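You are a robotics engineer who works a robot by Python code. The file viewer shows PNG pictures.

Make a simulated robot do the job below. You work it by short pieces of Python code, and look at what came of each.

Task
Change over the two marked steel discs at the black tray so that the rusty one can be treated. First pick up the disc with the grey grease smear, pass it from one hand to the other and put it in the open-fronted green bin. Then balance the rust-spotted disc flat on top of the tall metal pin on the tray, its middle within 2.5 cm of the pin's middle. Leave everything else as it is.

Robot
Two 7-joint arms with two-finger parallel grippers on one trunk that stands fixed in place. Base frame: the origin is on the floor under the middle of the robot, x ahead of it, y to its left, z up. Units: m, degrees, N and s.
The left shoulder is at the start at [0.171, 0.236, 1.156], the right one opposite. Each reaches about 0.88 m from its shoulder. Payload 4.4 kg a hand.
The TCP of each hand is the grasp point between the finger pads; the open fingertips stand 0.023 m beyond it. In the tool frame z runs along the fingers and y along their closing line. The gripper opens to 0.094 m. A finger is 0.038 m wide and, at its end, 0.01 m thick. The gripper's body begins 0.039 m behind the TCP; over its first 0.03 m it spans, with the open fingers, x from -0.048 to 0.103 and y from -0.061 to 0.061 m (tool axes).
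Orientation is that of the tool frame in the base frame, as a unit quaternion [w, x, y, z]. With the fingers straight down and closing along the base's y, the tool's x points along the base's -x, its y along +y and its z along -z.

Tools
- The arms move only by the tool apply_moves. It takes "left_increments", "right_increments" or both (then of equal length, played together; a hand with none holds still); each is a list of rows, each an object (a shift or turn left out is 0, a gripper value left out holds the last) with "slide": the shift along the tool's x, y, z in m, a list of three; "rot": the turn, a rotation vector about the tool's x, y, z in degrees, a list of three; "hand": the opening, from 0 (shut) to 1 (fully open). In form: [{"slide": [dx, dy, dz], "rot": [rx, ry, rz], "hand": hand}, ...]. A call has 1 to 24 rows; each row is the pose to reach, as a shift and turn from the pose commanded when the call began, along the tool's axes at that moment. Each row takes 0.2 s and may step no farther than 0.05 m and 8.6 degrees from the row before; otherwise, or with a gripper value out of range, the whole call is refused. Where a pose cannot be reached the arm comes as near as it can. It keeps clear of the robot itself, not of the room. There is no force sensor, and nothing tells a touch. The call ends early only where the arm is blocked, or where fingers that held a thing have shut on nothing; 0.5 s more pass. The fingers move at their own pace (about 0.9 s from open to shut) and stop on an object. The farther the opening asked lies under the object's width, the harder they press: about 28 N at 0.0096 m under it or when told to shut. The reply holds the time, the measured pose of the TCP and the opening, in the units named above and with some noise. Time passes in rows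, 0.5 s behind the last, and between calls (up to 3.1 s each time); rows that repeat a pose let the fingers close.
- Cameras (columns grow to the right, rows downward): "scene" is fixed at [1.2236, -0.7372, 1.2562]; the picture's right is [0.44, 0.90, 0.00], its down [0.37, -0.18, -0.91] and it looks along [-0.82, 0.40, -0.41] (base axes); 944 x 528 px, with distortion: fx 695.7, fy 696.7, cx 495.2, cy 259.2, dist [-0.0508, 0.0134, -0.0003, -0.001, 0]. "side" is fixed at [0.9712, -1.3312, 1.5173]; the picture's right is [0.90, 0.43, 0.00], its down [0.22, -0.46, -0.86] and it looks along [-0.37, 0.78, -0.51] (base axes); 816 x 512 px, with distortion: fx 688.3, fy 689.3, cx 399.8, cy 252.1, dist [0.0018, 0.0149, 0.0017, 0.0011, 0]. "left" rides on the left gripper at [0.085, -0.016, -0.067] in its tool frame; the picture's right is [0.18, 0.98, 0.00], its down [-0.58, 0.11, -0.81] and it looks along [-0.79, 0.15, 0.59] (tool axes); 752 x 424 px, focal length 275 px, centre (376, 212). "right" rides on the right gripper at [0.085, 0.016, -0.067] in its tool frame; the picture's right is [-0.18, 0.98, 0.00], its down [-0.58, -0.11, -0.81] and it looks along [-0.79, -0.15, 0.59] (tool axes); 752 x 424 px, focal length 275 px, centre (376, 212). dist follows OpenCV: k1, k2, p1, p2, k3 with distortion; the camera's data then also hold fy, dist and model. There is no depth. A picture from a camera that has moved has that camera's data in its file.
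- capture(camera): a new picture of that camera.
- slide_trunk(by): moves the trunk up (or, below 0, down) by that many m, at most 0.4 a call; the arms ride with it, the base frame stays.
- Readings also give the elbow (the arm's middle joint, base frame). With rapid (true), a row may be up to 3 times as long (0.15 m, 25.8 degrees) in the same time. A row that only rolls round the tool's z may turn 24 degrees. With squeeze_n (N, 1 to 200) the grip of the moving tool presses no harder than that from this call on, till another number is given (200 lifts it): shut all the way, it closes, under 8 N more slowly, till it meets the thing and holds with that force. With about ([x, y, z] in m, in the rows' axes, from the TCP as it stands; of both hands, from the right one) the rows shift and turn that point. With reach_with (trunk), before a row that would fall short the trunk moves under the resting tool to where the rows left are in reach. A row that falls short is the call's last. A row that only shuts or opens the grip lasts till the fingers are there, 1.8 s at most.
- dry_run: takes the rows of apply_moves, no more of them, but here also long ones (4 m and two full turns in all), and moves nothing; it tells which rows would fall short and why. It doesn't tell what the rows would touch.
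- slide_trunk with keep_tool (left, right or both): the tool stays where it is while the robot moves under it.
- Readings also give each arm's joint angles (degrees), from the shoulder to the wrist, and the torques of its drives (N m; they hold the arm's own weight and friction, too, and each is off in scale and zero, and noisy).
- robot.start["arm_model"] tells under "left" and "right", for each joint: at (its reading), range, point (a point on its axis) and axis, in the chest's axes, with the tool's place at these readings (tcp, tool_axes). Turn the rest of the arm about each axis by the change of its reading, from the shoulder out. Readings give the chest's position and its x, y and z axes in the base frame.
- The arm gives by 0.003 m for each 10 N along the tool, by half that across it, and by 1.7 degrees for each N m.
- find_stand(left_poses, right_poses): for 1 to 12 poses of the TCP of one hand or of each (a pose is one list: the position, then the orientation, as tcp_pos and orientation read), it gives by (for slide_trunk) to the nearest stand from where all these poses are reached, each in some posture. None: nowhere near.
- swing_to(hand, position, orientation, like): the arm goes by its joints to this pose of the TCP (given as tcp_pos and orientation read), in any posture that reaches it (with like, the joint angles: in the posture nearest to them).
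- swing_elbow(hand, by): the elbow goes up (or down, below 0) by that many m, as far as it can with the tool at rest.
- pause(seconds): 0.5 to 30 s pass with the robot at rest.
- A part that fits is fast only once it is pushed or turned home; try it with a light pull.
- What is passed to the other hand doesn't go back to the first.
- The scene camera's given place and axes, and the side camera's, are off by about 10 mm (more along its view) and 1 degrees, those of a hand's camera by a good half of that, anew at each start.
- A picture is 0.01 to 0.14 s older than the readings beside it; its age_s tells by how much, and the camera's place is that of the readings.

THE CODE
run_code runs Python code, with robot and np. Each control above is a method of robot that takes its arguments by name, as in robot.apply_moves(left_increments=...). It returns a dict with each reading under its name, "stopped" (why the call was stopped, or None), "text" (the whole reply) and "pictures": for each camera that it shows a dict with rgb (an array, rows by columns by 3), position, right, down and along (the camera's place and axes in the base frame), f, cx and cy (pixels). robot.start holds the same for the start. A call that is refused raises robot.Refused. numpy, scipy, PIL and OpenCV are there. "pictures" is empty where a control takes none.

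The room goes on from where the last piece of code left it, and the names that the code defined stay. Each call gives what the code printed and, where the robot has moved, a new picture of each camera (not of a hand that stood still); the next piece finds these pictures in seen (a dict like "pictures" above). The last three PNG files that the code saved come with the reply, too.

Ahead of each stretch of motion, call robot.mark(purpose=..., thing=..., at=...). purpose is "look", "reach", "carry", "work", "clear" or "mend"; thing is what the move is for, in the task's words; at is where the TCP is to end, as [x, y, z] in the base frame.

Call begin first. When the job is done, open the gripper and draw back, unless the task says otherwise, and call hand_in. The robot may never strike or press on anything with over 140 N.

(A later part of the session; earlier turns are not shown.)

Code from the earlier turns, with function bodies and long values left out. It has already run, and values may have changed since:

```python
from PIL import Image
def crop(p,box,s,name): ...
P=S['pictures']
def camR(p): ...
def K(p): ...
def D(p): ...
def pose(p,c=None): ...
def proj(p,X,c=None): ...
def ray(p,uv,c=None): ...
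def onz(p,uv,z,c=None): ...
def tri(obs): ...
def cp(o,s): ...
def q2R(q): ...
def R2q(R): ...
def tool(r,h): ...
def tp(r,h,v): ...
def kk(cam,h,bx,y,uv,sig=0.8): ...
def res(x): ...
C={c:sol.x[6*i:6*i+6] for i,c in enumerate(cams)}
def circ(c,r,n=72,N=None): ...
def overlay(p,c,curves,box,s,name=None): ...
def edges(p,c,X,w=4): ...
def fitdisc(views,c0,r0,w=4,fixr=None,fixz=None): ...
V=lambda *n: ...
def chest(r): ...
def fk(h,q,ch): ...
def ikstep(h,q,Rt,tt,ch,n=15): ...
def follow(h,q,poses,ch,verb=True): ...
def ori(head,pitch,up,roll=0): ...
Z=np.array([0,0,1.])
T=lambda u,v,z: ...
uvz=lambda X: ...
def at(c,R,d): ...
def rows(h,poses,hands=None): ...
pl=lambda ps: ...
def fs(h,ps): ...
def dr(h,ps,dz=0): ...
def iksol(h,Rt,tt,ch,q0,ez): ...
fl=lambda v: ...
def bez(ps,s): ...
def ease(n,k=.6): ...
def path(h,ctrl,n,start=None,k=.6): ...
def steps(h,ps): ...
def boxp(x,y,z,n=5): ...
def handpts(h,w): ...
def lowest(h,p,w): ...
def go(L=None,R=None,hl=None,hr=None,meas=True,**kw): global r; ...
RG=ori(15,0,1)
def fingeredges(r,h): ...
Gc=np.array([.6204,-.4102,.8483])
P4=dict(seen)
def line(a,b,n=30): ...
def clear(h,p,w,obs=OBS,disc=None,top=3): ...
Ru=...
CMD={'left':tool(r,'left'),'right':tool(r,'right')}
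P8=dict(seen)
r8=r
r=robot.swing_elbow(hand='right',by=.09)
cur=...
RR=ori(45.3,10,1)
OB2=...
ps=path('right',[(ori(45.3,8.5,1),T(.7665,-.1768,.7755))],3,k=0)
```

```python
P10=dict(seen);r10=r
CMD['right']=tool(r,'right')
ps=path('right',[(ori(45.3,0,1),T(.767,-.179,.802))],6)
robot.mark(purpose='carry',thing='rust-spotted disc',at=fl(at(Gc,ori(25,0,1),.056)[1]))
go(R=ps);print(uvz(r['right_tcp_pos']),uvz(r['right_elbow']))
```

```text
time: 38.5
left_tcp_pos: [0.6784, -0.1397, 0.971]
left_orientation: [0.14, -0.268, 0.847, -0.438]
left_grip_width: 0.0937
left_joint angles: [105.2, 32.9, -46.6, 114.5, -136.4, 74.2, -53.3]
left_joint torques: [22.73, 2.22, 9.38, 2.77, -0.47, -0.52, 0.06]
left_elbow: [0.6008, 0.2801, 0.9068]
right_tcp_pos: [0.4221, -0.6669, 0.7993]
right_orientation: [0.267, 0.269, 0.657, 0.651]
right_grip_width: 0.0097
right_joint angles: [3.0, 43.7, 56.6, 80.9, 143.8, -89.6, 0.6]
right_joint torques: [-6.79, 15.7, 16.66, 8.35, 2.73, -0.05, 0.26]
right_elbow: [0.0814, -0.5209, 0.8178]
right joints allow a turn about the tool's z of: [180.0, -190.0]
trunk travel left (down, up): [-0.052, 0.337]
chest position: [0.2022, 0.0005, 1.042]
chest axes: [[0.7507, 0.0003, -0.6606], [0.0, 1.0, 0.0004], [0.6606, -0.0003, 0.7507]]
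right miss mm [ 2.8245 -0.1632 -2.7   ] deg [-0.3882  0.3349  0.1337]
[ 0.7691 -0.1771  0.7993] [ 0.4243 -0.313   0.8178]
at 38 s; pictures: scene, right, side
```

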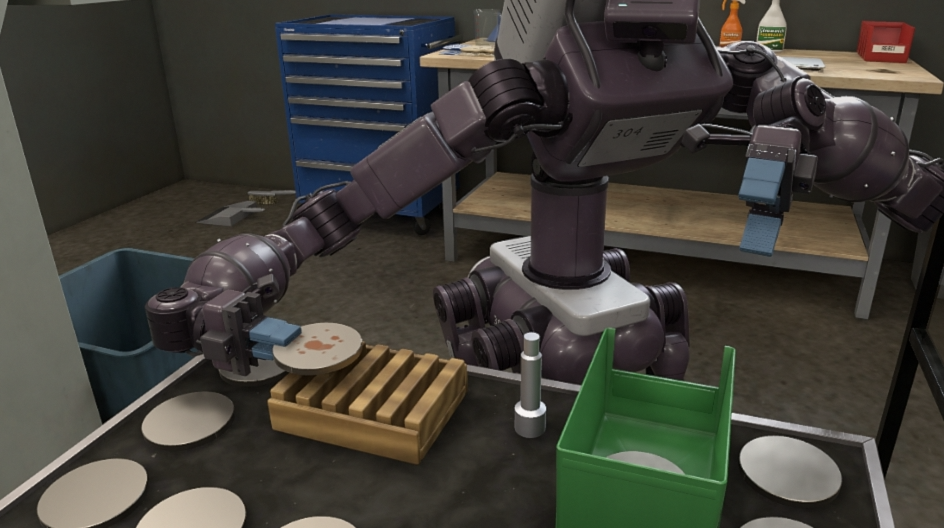

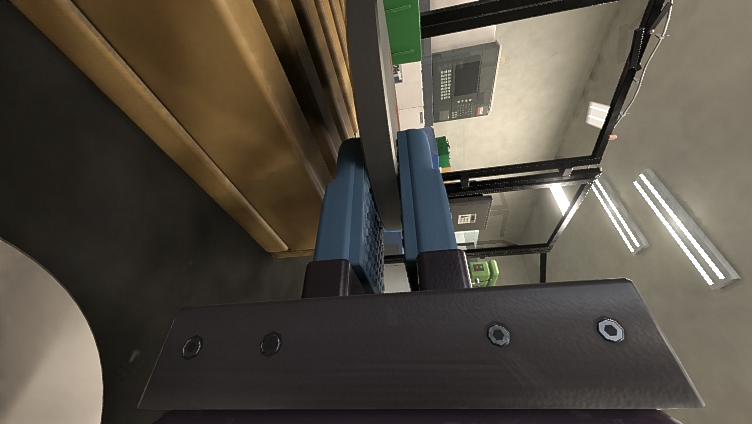

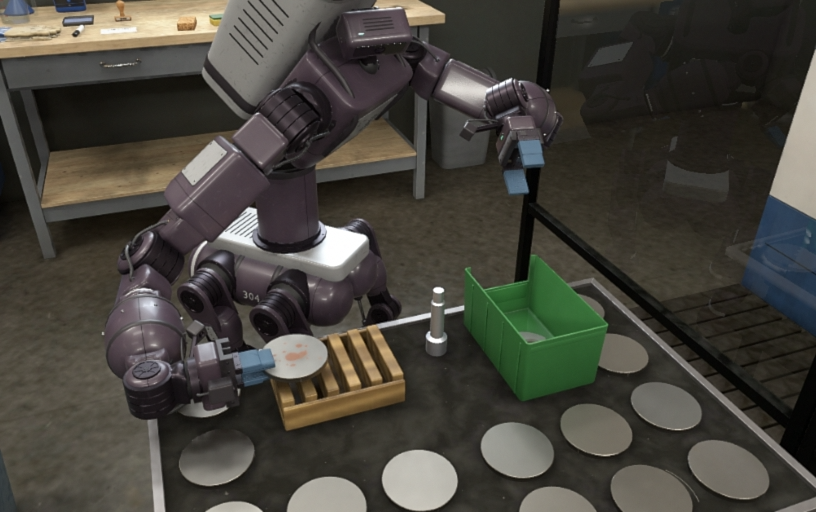

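```python
P11=dict(seen);r11=r
x=fitdisc([(P11['scene'],C['scene']),(P11['side'],C['side'])],tp(r,'right',[0,.005,.056]),.0546,3,fixr=.0546)
R_,t_=tool(r,'right');dR=R_.T@(x[:3]-t_);print('disc top centre in tool',dR)
assert abs(dR[0])<.004 and abs(dR[2]-.056)<.004
dR[1]=0
hov=(RG,Gc+.012*Z-RG@dR)
ps=path('right',[(R_,t_+.10*Z),(ori(22,0,1),hov[1]+np.array([-.04,-.06,.035])),hov],18,k=.9)
print(steps('right',ps))
go(R=ps,meas=False);print(uvz(r['right_tcp_pos']),uvz(r['right_elbow']))
```

```text
fit [ 0.4598 -0.6257  0.8032  0.0546] [62, 62] 0.4115103584563032 mm
disc top centre in tool [0.002  0.0044 0.0557]
(np.float64(0.030044930238190073), np.float64(3.2895964187238276))
time: 43.2
left_tcp_pos: [0.6786, -0.1396, 0.9706]
left_orientation: [0.14, -0.268, 0.847, -0.438]
left_grip_width: 0.0937
left_joint angles: [105.3, 32.9, -46.5, 114.6, -136.4, 74.3, -53.3]
left_joint torques: [22.9, 2.91, 9.43, 2.65, -0.44, -0.46, -0.02]
left_elbow: [0.6019, 0.2777, 0.9055]
right_tcp_pos: [0.5658, -0.4258, 0.8634]
right_orientation: [0.427, 0.432, 0.563, 0.56]
right_grip_width: 0.0097
right_joint angles: [-10.4, 60.0, 29.1, 134.1, 116.7, 9.6, 34.7]
right_joint torques: [-1.6, 9.33, 17.62, 8.94, -0.24, 2.27, 0.2]
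right_elbow: [0.0817, -0.5767, 0.9136]
right joints allow a turn about the tool's z of: [180.0, -230.0]
trunk travel left (down, up): [-0.052, 0.337]
chest position: [0.2021, -0.0006, 1.0413]
chest axes: [[0.7496, 0.0002, -0.6618], [0.0, 1.0, 0.0003], [0.6618, -0.0002, 0.7496]]
right miss mm [-1.3226  0.7972  3.1   ] deg [0.0538 0.4695 0.1741]
[0.7017 0.0953 0.8634] [ 0.4637 -0.3525  0.9136]
at 43 s; pictures: scene, right, side
```

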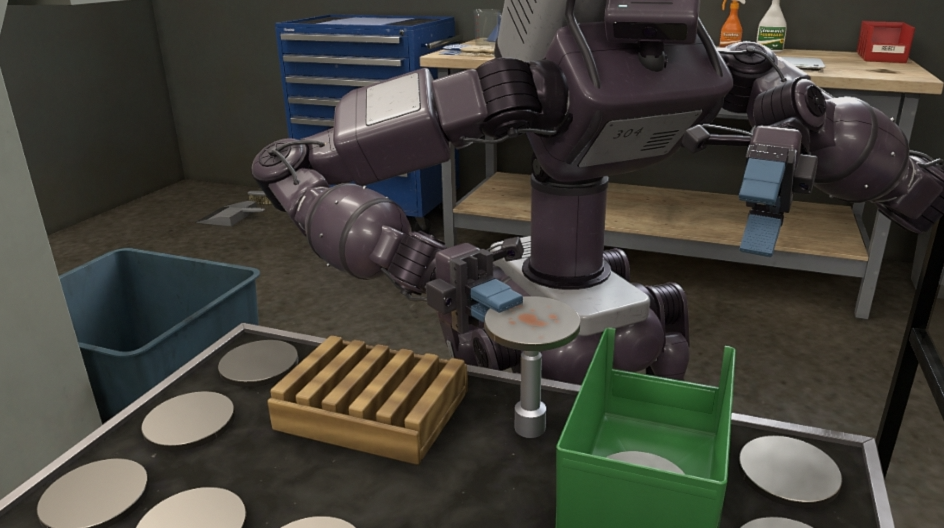

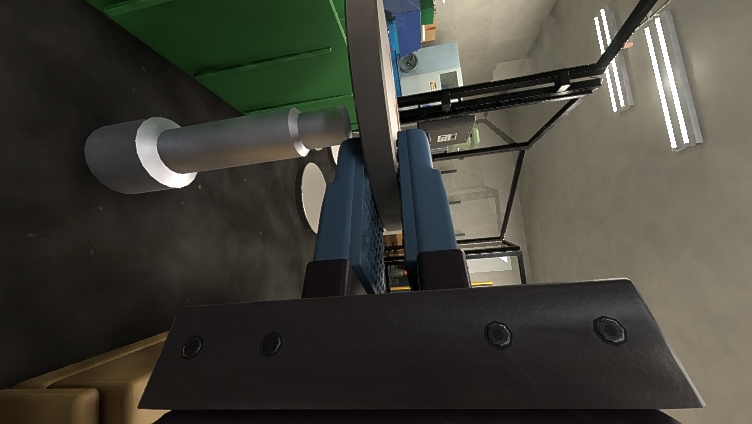

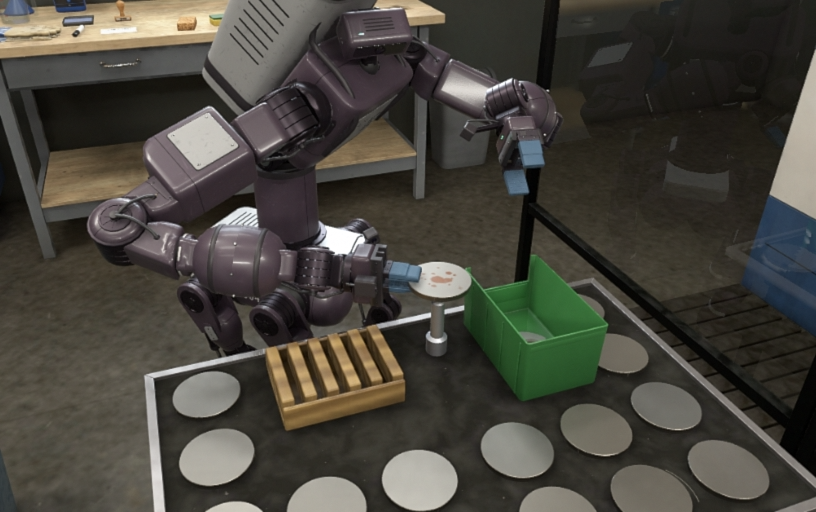

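```python
P12=dict(seen);r12=r
two=lambda Q:[(Q['scene'],C['scene']),(Q['side'],C['side'])]
x=fitdisc(two(P12),tp(r,'right',[.002,.005,.056]),.0546,3,fixr=.0546)
g=fitdisc(two(P),Gc+.005*Z,.0546,3,fixr=.0546)
pa=cp((500,170),5);pb=cp((400,140),6)
pin=tri([(P4['scene'],pa(160,831),C['scene']),(P4['side'],pb(232,902),C['side'])]);print('pin top',pin,'expected disc',tp(r,'right',dR))
cur=[circ(x[:3],.0546),circ(x[:3]-.01*Z,.0546),circ(pin,.0088,24),circ([pin[0],pin[1],.80],.012,24),circ([pin[0],pin[1],.741],.019,24)]
overlay(P12['scene'],C['scene'],cur,(450,260,600,420),7,'a.png')
overlay(P12['side'],C['side'],cur,(370,240,490,360),8,'b.png')
overlay(P12['right'],C['right'],cur,(100,0,480,280),4,'c.png');
```

```text
fit [ 0.6213 -0.4102  0.8672  0.0546] [51, 65] 0.5601088464240594 mm
fit [ 0.6201 -0.41    0.8529  0.0546] [72, 72] 0.41488615838828485 mm
pin top [ 0.6204 -0.4098  0.8435] expected disc [ 0.619  -0.4092  0.863 ]
at 43 s; pictures: a.png, b.png, c.png
```

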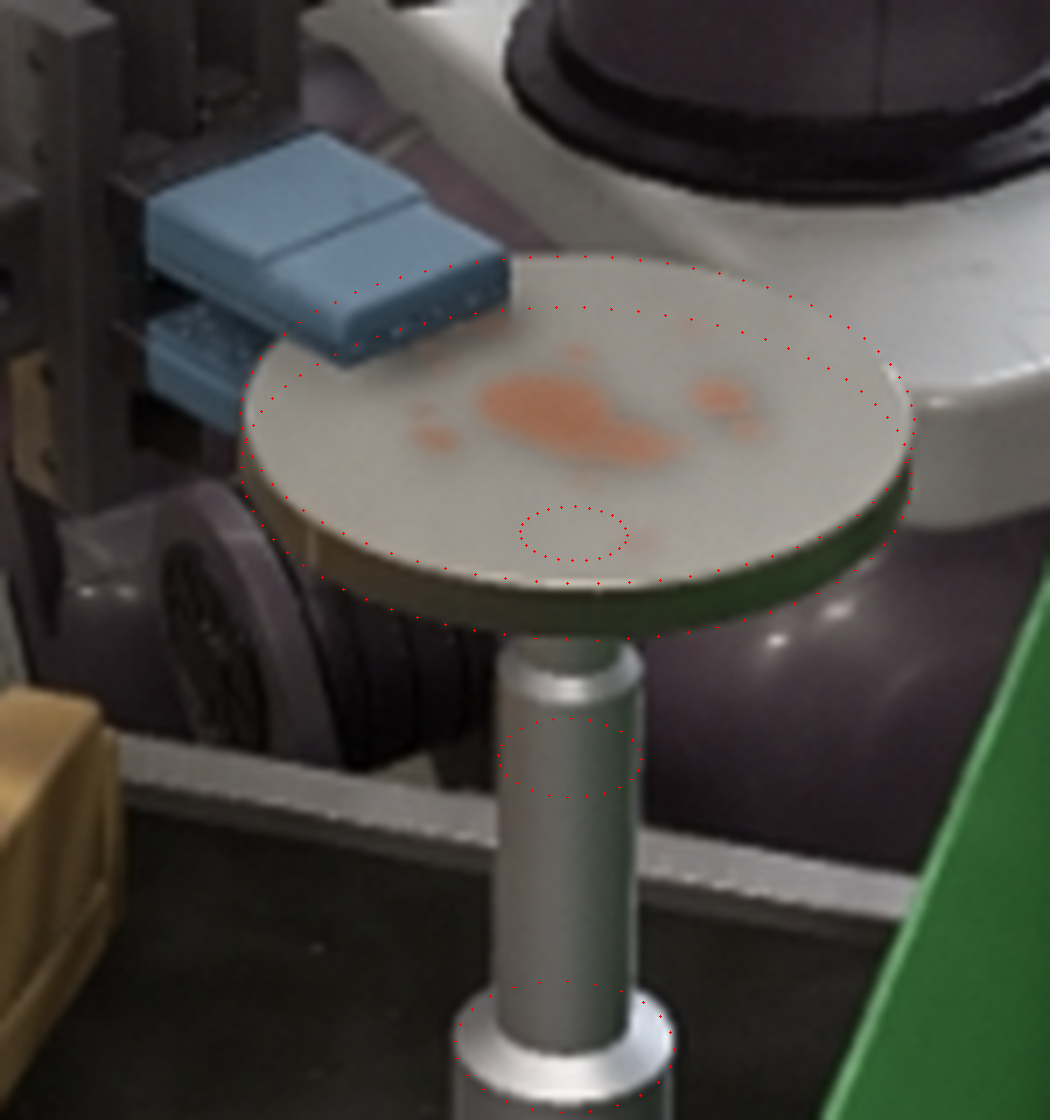

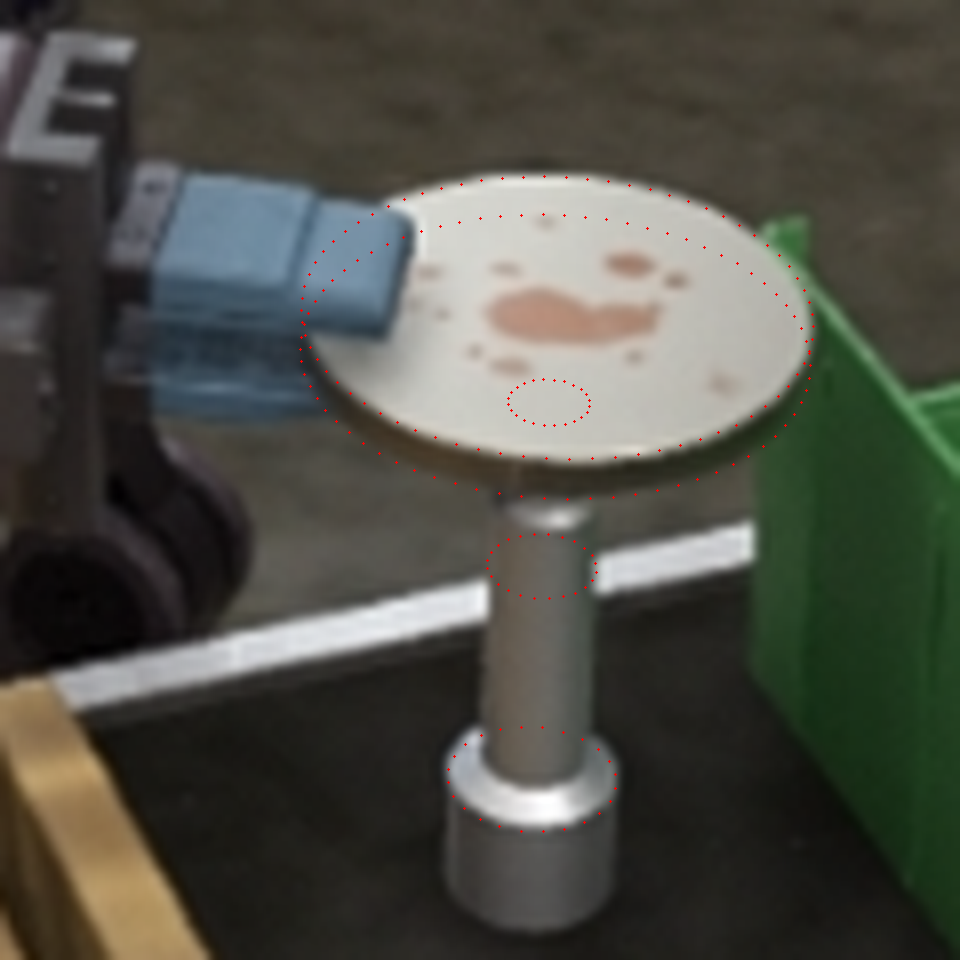

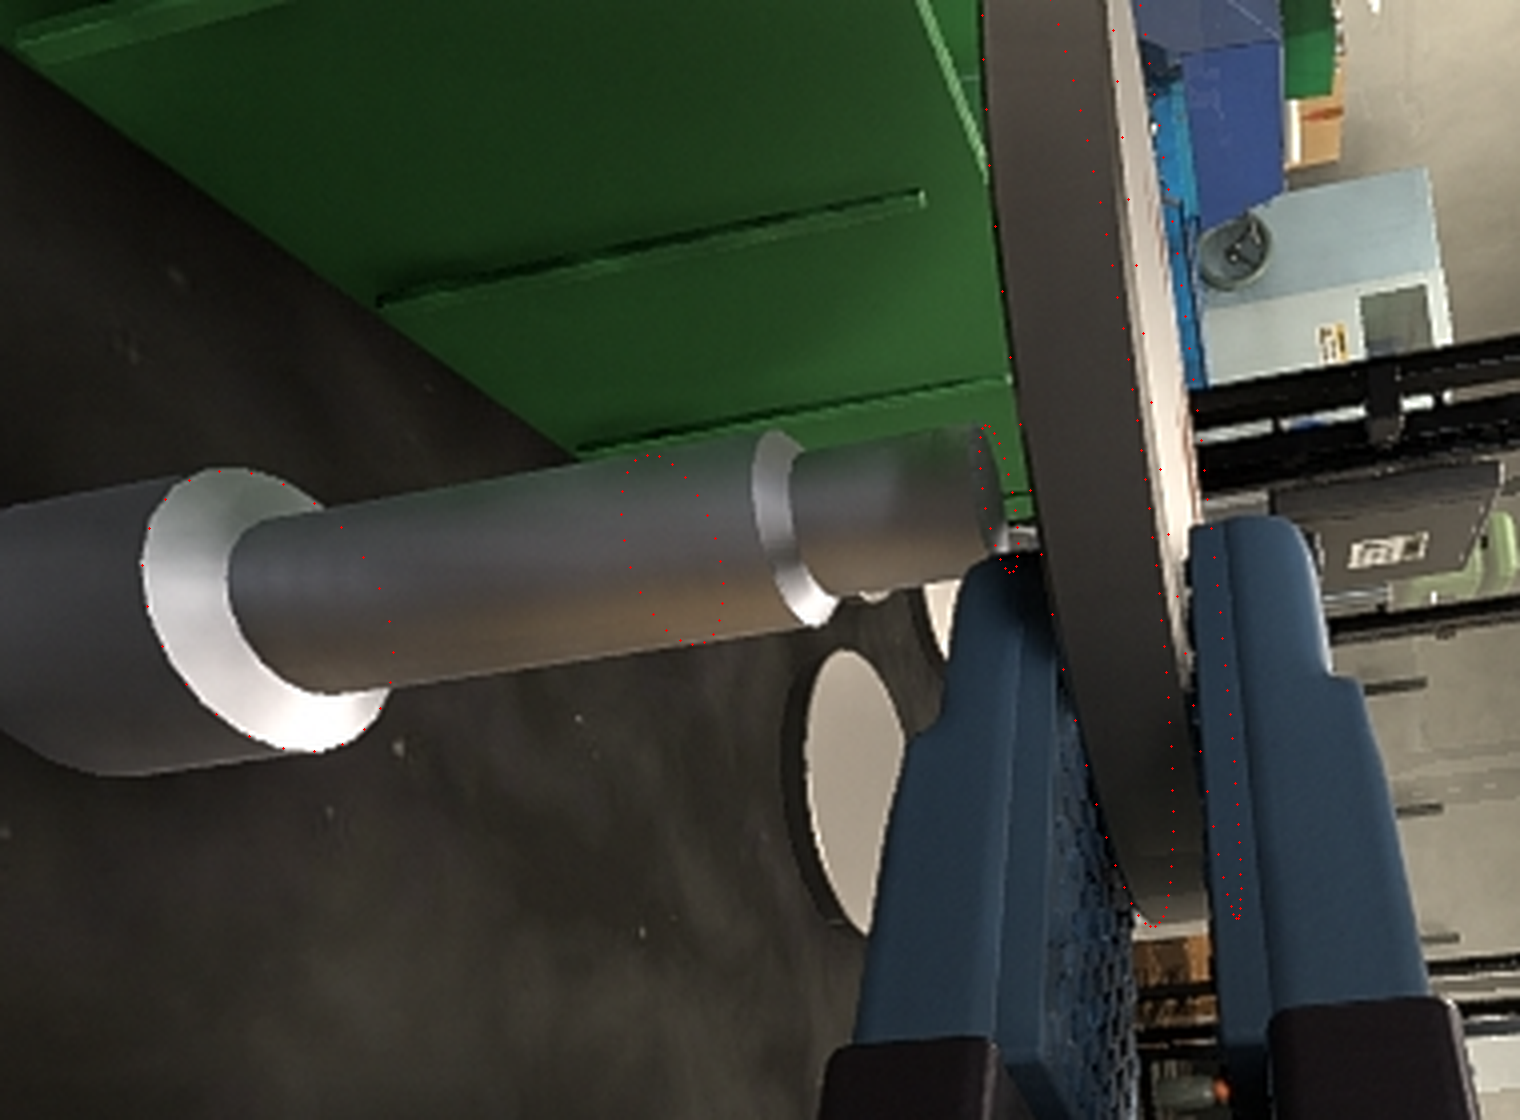

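```python
CMD['right']=tool(r,'right')
tg=(RG,CMD['right'][1]+np.array([-.0005,.0002,-.0147]))
go(R=path('right',[tg],6,k=.8),meas=False)
P13={c:robot.capture(camera=c)['pictures'][c] for c in('scene','side','right')}
x=fitdisc(two(P13),Gc+.005*Z,.0546,3,fixr=.0546);print('offset to the first disc mm',(x[:3]-g[:3])*1e3)
cur=[circ(g[:3],.0546),circ(g[:3]-.01*Z,.0546),circ(pin,.0088,24),circ([pin[0],pin[1],.80],.012,24)]
overlay(P13['scene'],C['scene'],cur,(450,260,600,420),7,'a.png')
overlay(P13['right'],C['right'],cur,(100,0,480,280),4,'c.png');
```

```text
time: 44.7
left_tcp_pos: [0.6786, -0.1395, 0.9706]
left_orientation: [0.14, -0.268, 0.847, -0.438]
left_grip_width: 0.0937
left_joint angles: [105.3, 32.9, -46.5, 114.6, -136.4, 74.3, -53.3]
left_joint torques: [22.62, 2.65, 9.8, 3.2, -0.48, -0.46, 0.02]
left_elbow: [0.5998, 0.2799, 0.9033]
right_tcp_pos: [0.5654, -0.4257, 0.8486]
right_orientation: [0.431, 0.429, 0.562, 0.561]
right_grip_width: 0.0097
right_joint angles: [-7.3, 56.0, 27.2, 132.8, 113.3, 6.4, 34.5]
right_joint torques: [-1.03, 8.92, 17.0, 9.55, -0.25, 2.01, 0.36]
right_elbow: [0.0766, -0.5622, 0.885]
right joints allow a turn about the tool's z of: [190.0, -230.0]
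trunk travel left (down, up): [-0.052, 0.337]
chest position: [0.2021, -0.0006, 1.0413]
chest axes: [[0.7497, 0.0002, -0.6618], [0.0, 1.0, 0.0003], [0.6618, -0.0002, 0.7497]]
right miss mm [ 0.1 -0.1 -0.1] deg [-0.1629 -0.0792  0.1098]
fit [ 0.6204 -0.4099  0.8529  0.0546] [62, 67] 0.4555611035721614 mm
offset to the first disc mm [ 0.3285  0.1294 -0.0411]
at 45 s; pictures: scene, right, side, a.png, c.png
```

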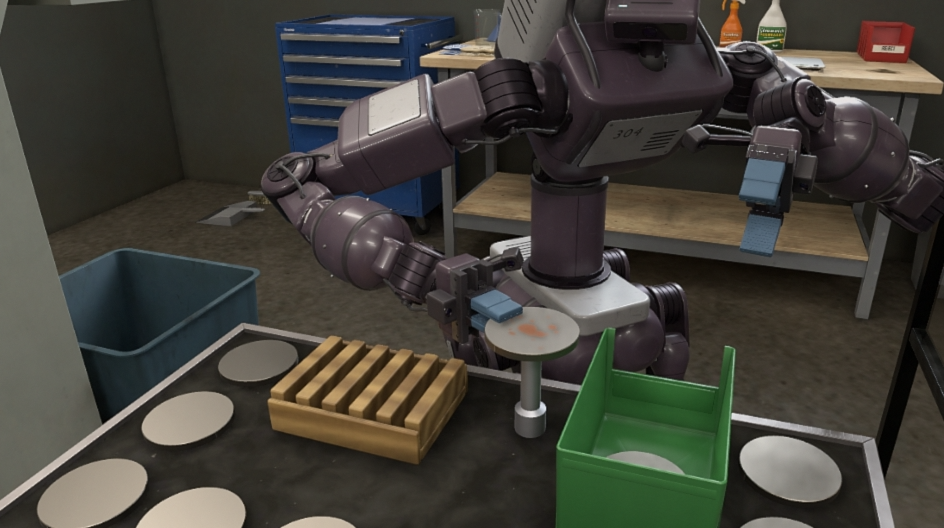

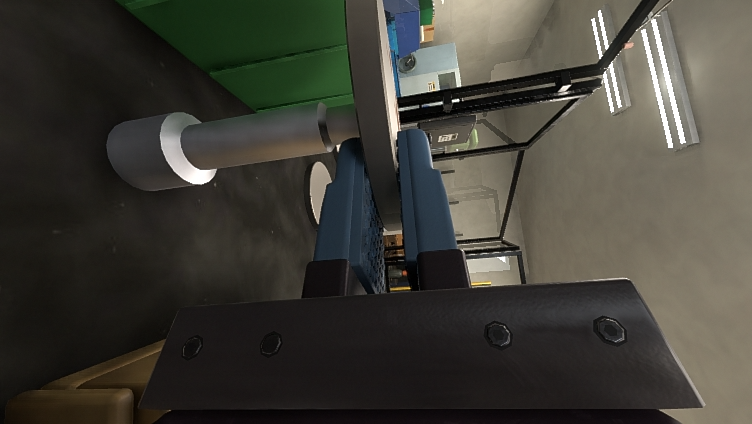

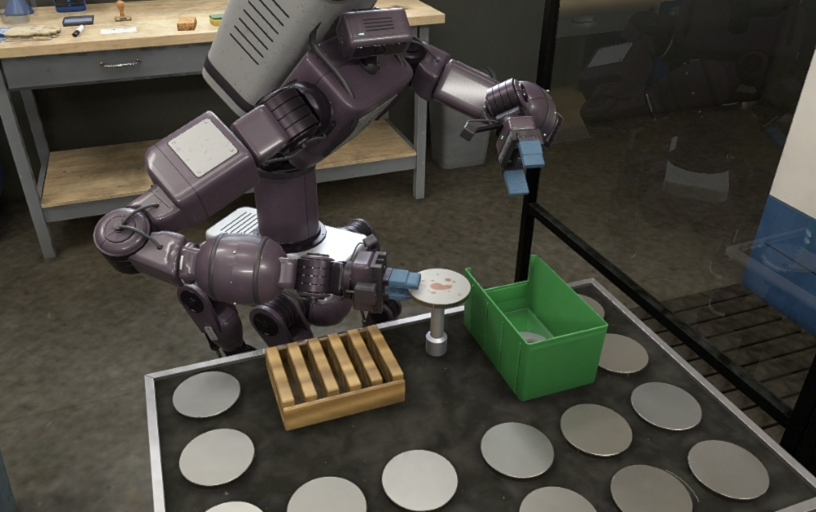

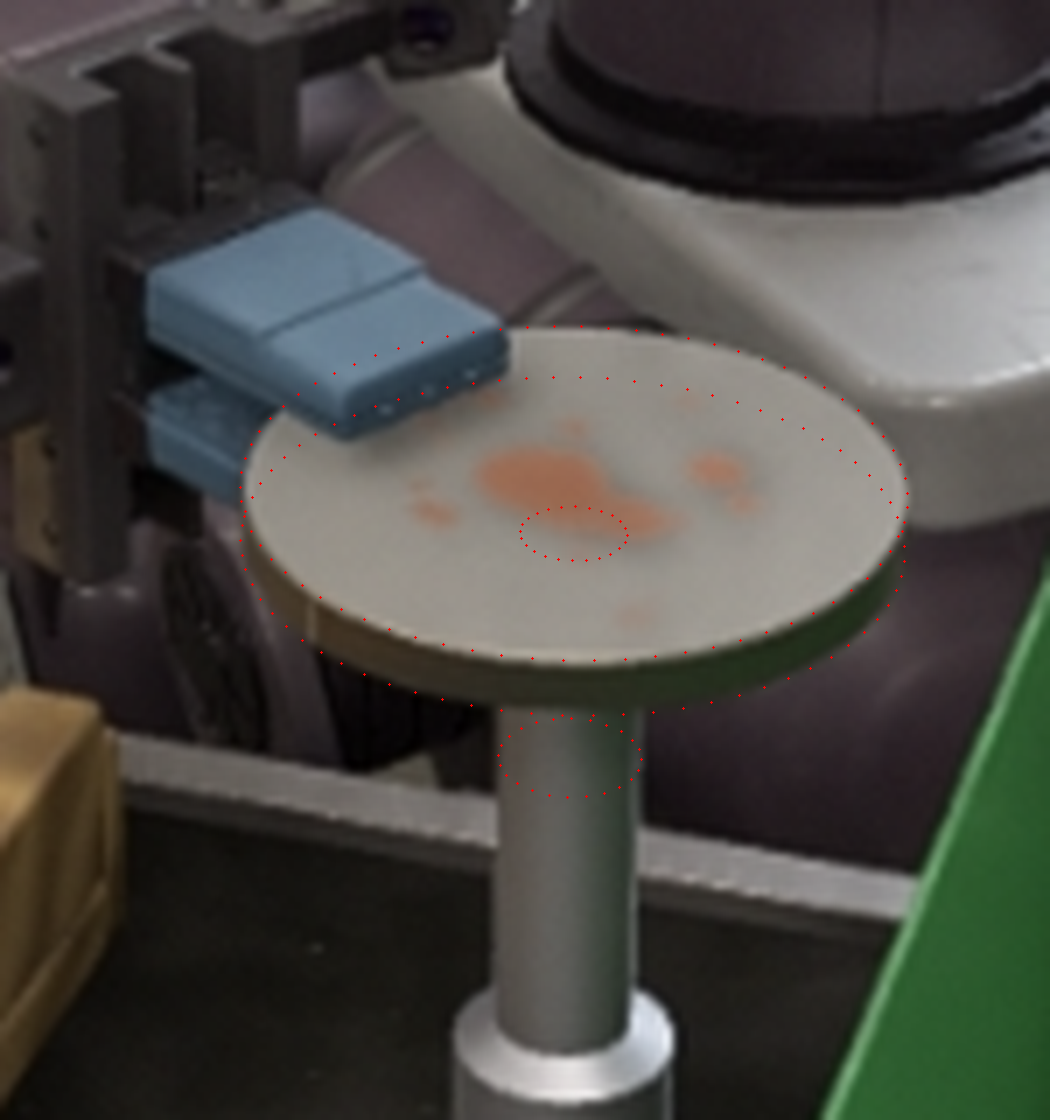

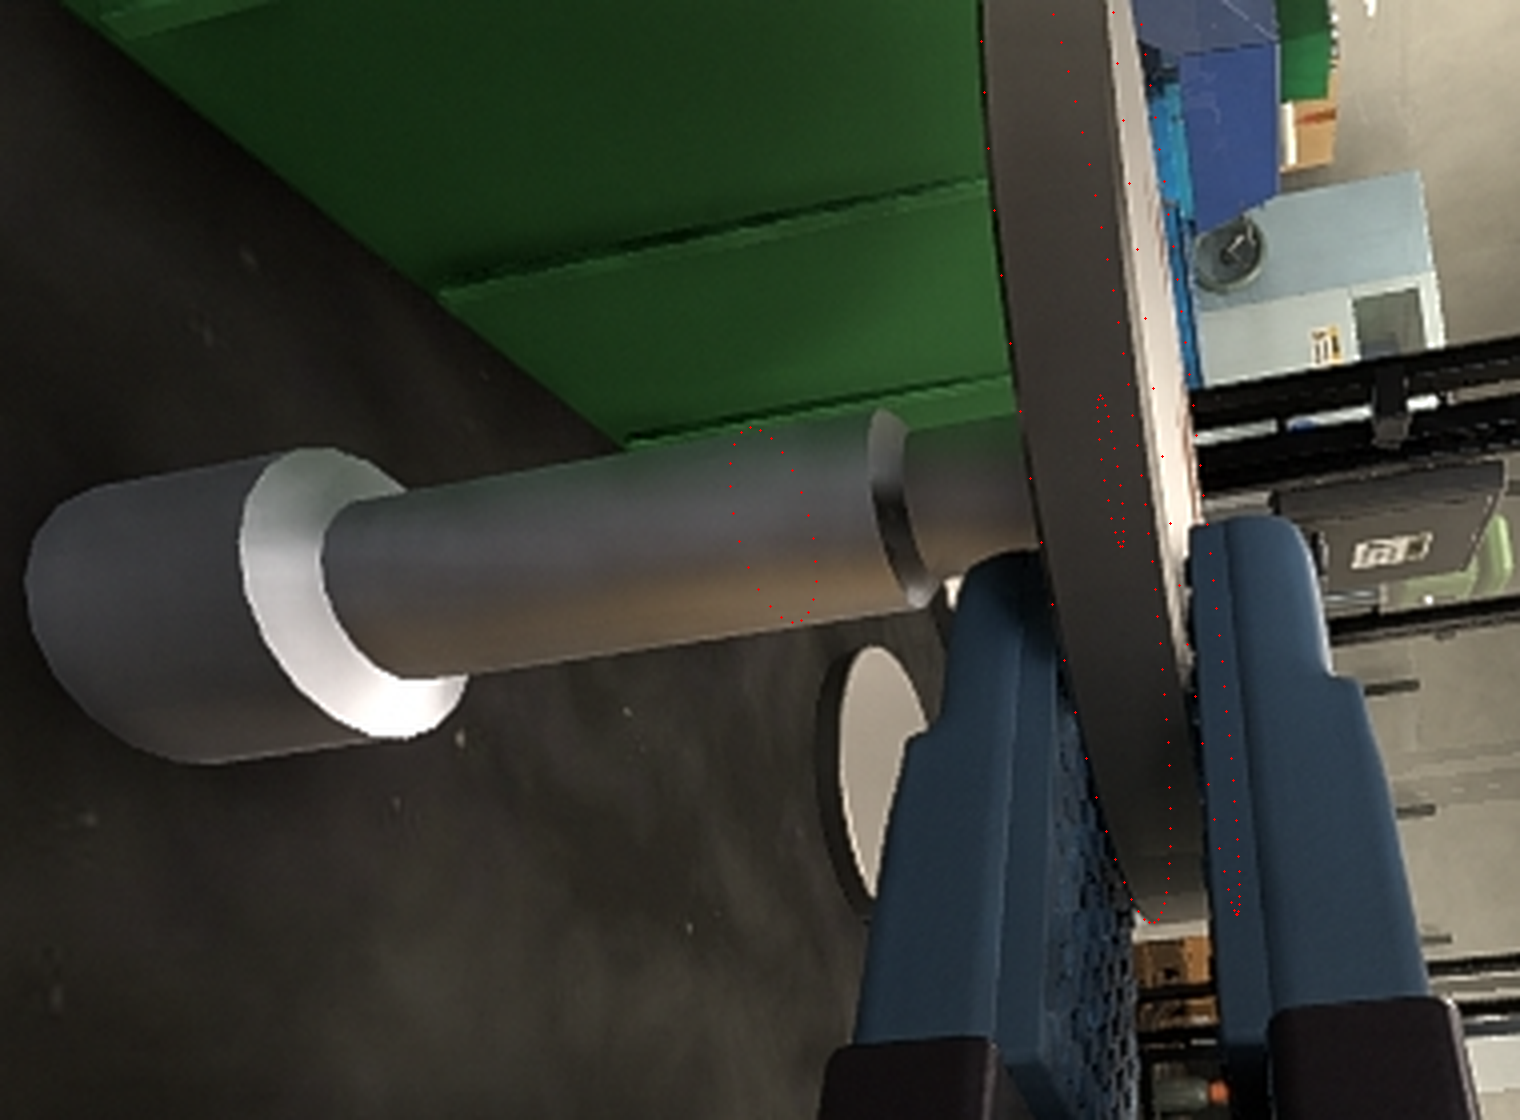

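```python
p=(CMD['right'][0],CMD['right'][1]-.0004*Z)
endp=(ori(28,8,1),np.array([.455,-.525,.93]))
robot.mark(purpose='clear',thing='rust-spotted disc',at=fl(endp[1]))
go(R=[p,p],hr=[.17,.45],meas=False);
```

```text
time: 46.7
left_tcp_pos: [0.6782, -0.1393, 0.9706]
left_orientation: [0.14, -0.268, 0.847, -0.438]
left_grip_width: 0.0937
left_joint angles: [105.2, 32.9, -46.6, 114.6, -136.4, 74.3, -53.3]
left_joint torques: [23.8, 2.47, 9.28, 3.04, -0.52, -0.48, 0.0]
left_elbow: [0.5998, 0.2799, 0.9033]
right_tcp_pos: [0.5649, -0.4255, 0.8478]
right_orientation: [0.434, 0.427, 0.561, 0.562]
right_grip_width: 0.0417
right_joint angles: [-6.9, 55.1, 27.1, 132.7, 112.5, 5.9, 34.4]
right_joint torques: [-3.42, 8.81, 12.74, 7.24, -0.13, 0.72, 0.29]
right_elbow: [0.0783, -0.5614, 0.8816]
right joints allow a turn about the tool's z of: [190.0, -230.0]
trunk travel left (down, up): [-0.052, 0.337]
chest position: [0.2016, -0.0003, 1.0414]
chest axes: [[0.75, 0.0, -0.6614], [0.0, 1.0, 0.0], [0.6614, 0.0, 0.75]]
right miss mm [-0.4  0.1 -0.5] deg [-0.2808 -0.499   0.0455]
at 47 s; pictures: scene, right, side
```

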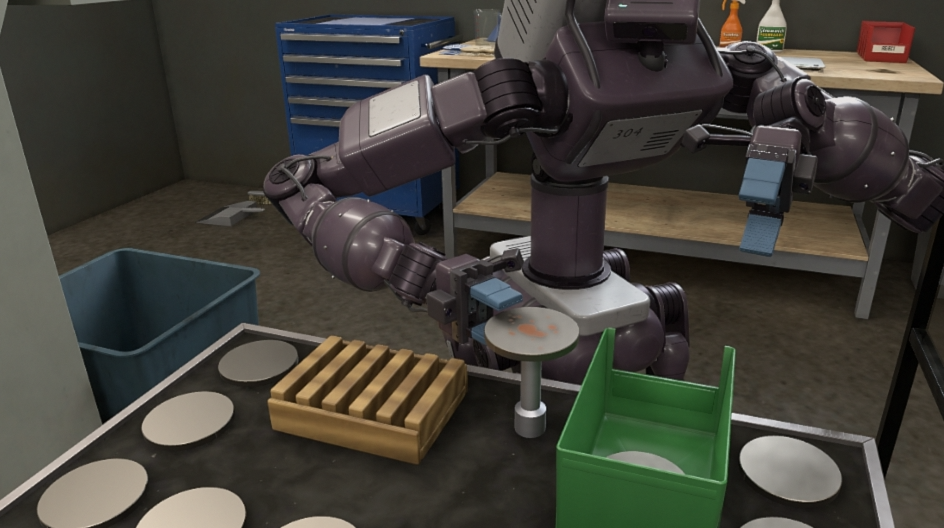

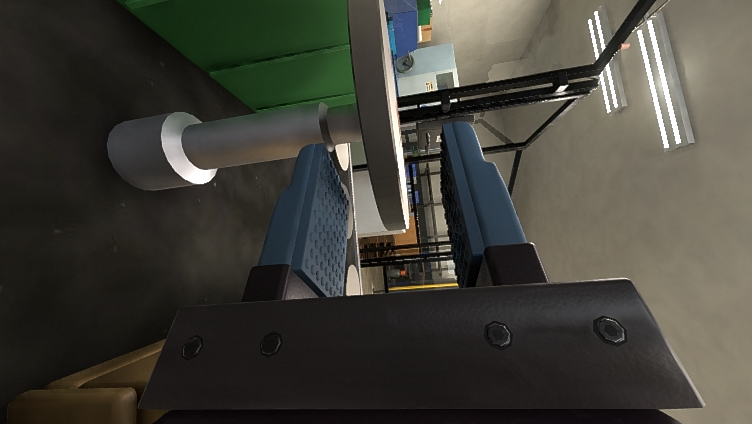

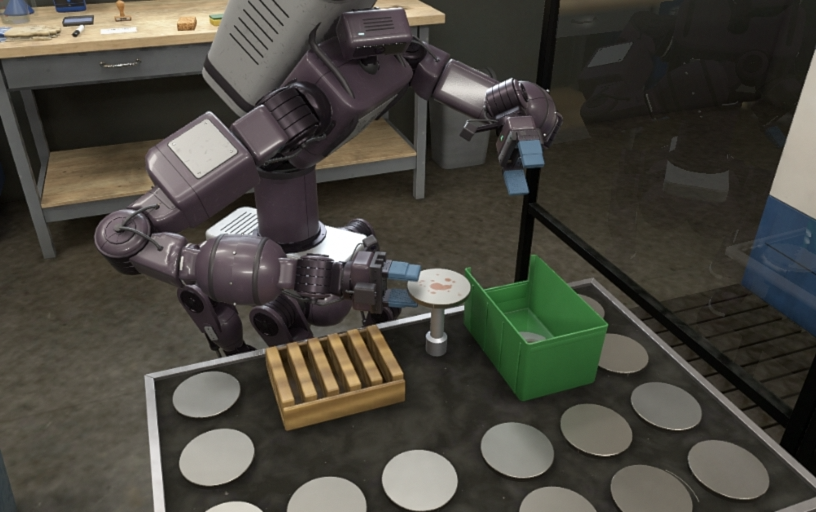

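```python
CMD['right']=tool(r,'right');R0,t0=CMD['right']
ps=path('right',[(R0,t0-.06*R0[:,2]),(ori(20,0,1),np.array([.475,-.47,.855])),endp],11,k=.8)
hs=list(np.linspace(.5,1,11))
OB3={'rack':((.686,.835),(-.156,.045),(.71,.768)),'disc':((.674,.785),(.09,.2),(.843,.854))}
for p,w in zip(ps,hs):print(uvz(p[1]),clear('right',p,w*.094,OB3,top=2))
assert min(clear('right',p,w*.094,OB3)[0][0] for p,w in zip(ps,hs))>8
go(R=ps,hr=hs)
P14={c:robot.capture(camera=c)['pictures'][c] for c in('scene','side')}
x=fitdisc(two(P14),Gc+.005*Z,.0546,3,fixr=.0546);print('offset to pin mm',(x[:3]-pin)*1e3)
for c,n in(('scene','a.png'),('side','b.png')):
    Image.fromarray(np.clip(abs(P14[c]['rgb'].astype(int)-P[c]['rgb'])*3,0,255).astype('uint8')).save(n)
crop(P14['scene'],(440,280,760,528),4,'c.png')
```

```text
[0.6976 0.0892 0.8478] [(17.1, 'f+', 'disc'), (18.4, 'f-', 'disc')]
[0.6921 0.0787 0.848 ] [(19.8, 'f+', 'disc'), (20.6, 'f-', 'disc')]
[0.686  0.0646 0.849 ] [(22.2, 'f-', 'disc'), (23.2, 'f+', 'disc')]
[0.6806 0.0482 0.8516] [(25.4, 'f-', 'disc'), (30.7, 'f+', 'disc')]
[0.6771 0.0305 0.8568] [(36.4, 'f-', 'disc'), (39.2, 'body', 'rack')]
[0.6761 0.0123 0.8654] [(48.0, 'f-', 'rack'), (48.4, 'body', 'rack')]
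[ 0.6776 -0.0056  0.8775] [(57.8, 'f-', 'rack'), (61.3, 'body', 'rack')]
[ 0.6812 -0.0222  0.8925] [(70.3, 'f-', 'rack'), (77.7, 'body', 'rack')]
[ 0.6858 -0.0365  0.9083] [(83.7, 'f-', 'rack'), (95.2, 'body', 'rack')]
[ 0.6901 -0.0473  0.922 ] [(95.0, 'f-', 'rack'), (110.2, 'rail', 'rack')]
[ 0.6927 -0.0531  0.93  ] [(100.8, 'f-', 'rack'), (118.9, 'rail', 'rack')]
time: 49.4
left_tcp_pos: [0.6783, -0.1393, 0.9708]
left_orientation: [0.139, -0.269, 0.846, -0.439]
left_grip_width: 0.0937
left_joint angles: [105.3, 32.9, -46.6, 114.6, -136.4, 74.3, -53.3]
left_joint torques: [22.57, 2.33, 9.29, 3.11, -0.41, -0.39, 0.01]
left_elbow: [0.5998, 0.2799, 0.9033]
right_tcp_pos: [0.4561, -0.5244, 0.9315]
right_orientation: [0.339, 0.39, 0.645, 0.563]
right_grip_width: 0.0939
right_joint angles: [-12.9, 39.2, 63.3, 127.4, 131.9, -45.5, 30.8]
right_joint torques: [-8.73, 8.41, 13.18, 4.51, 0.7, 0.53, 0.21]
right_elbow: [-0.0097, -0.4992, 0.8709]
right joints allow a turn about the tool's z of: [170.0, -230.0]
trunk travel left (down, up): [-0.052, 0.337]
chest position: [0.2017, -0.0003, 1.0414]
chest axes: [[0.75, 0.0, -0.6615], [0.0, 1.0, 0.0], [0.6615, 0.0, 0.75]]
right miss mm [1.1 0.6 1.5] deg [ 0.1722 -0.1013 -0.2273]
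fit [ 0.6207 -0.4104  0.853   0.0546] [72, 72] 0.3992048411206872 mm
offset to pin mm [ 0.3222 -0.5737  9.5478]
at 49 s; pictures: scene, right, side, a.png, b.png, c.png
```

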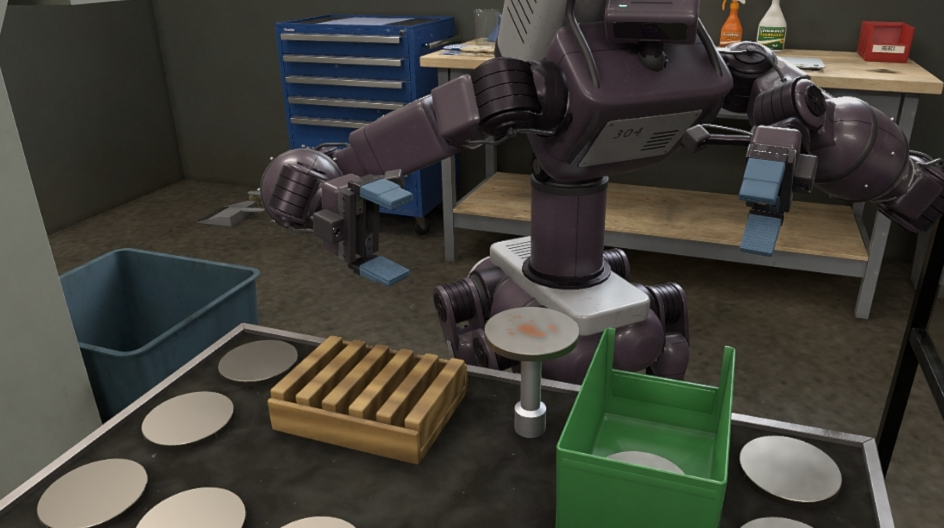

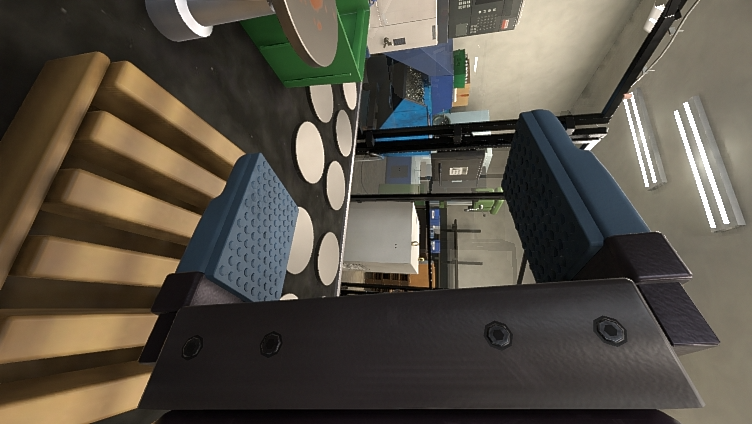

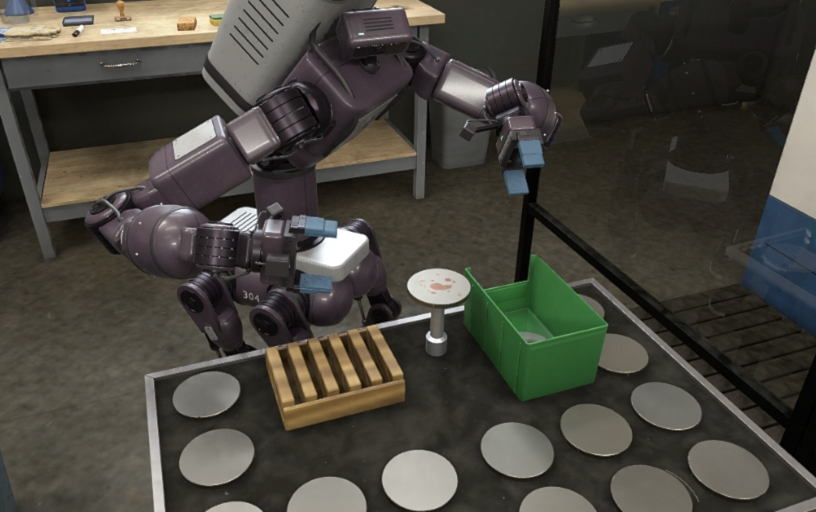

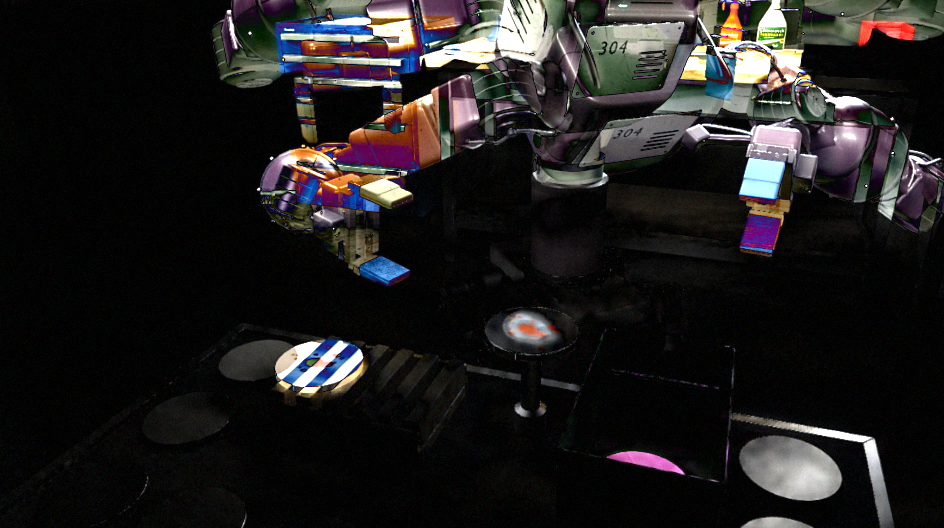

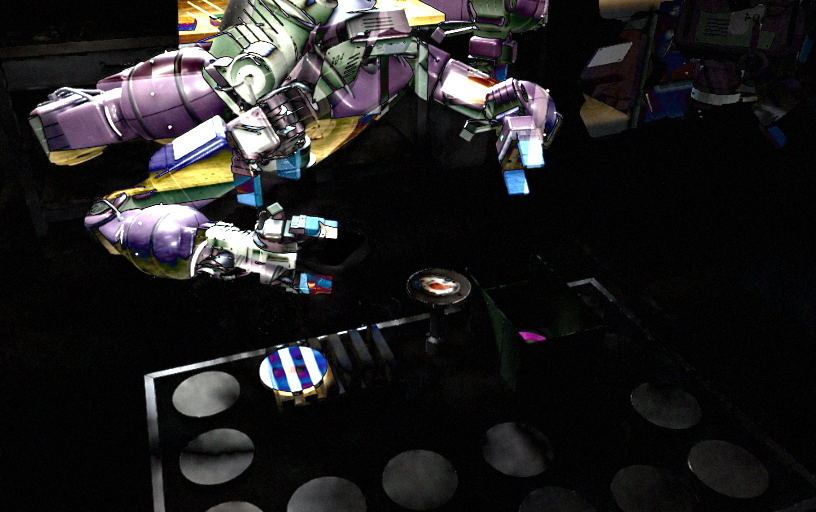

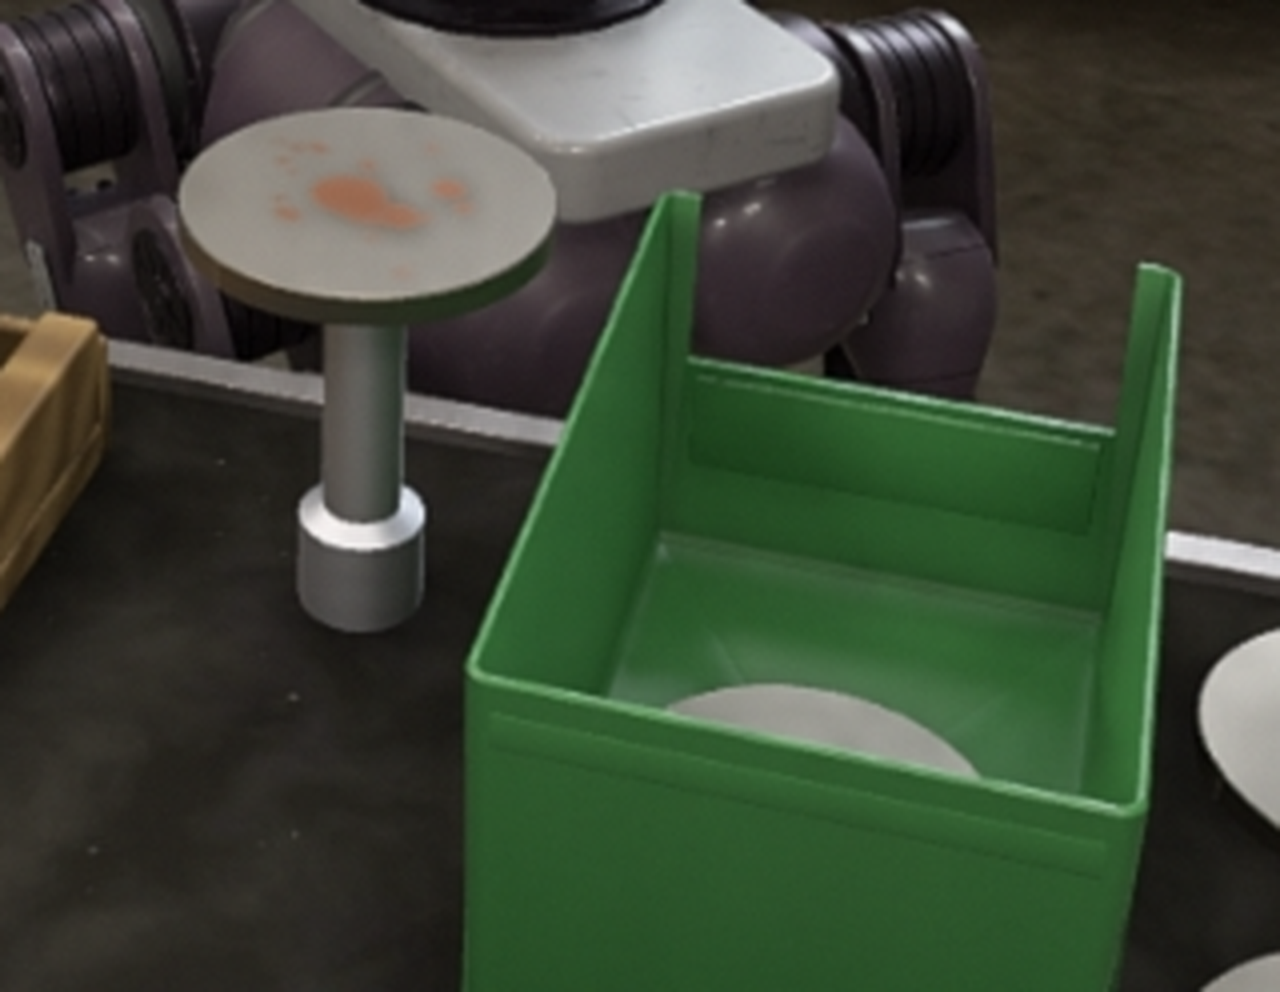

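Request:
hand_in()

```text
Handed in.
```

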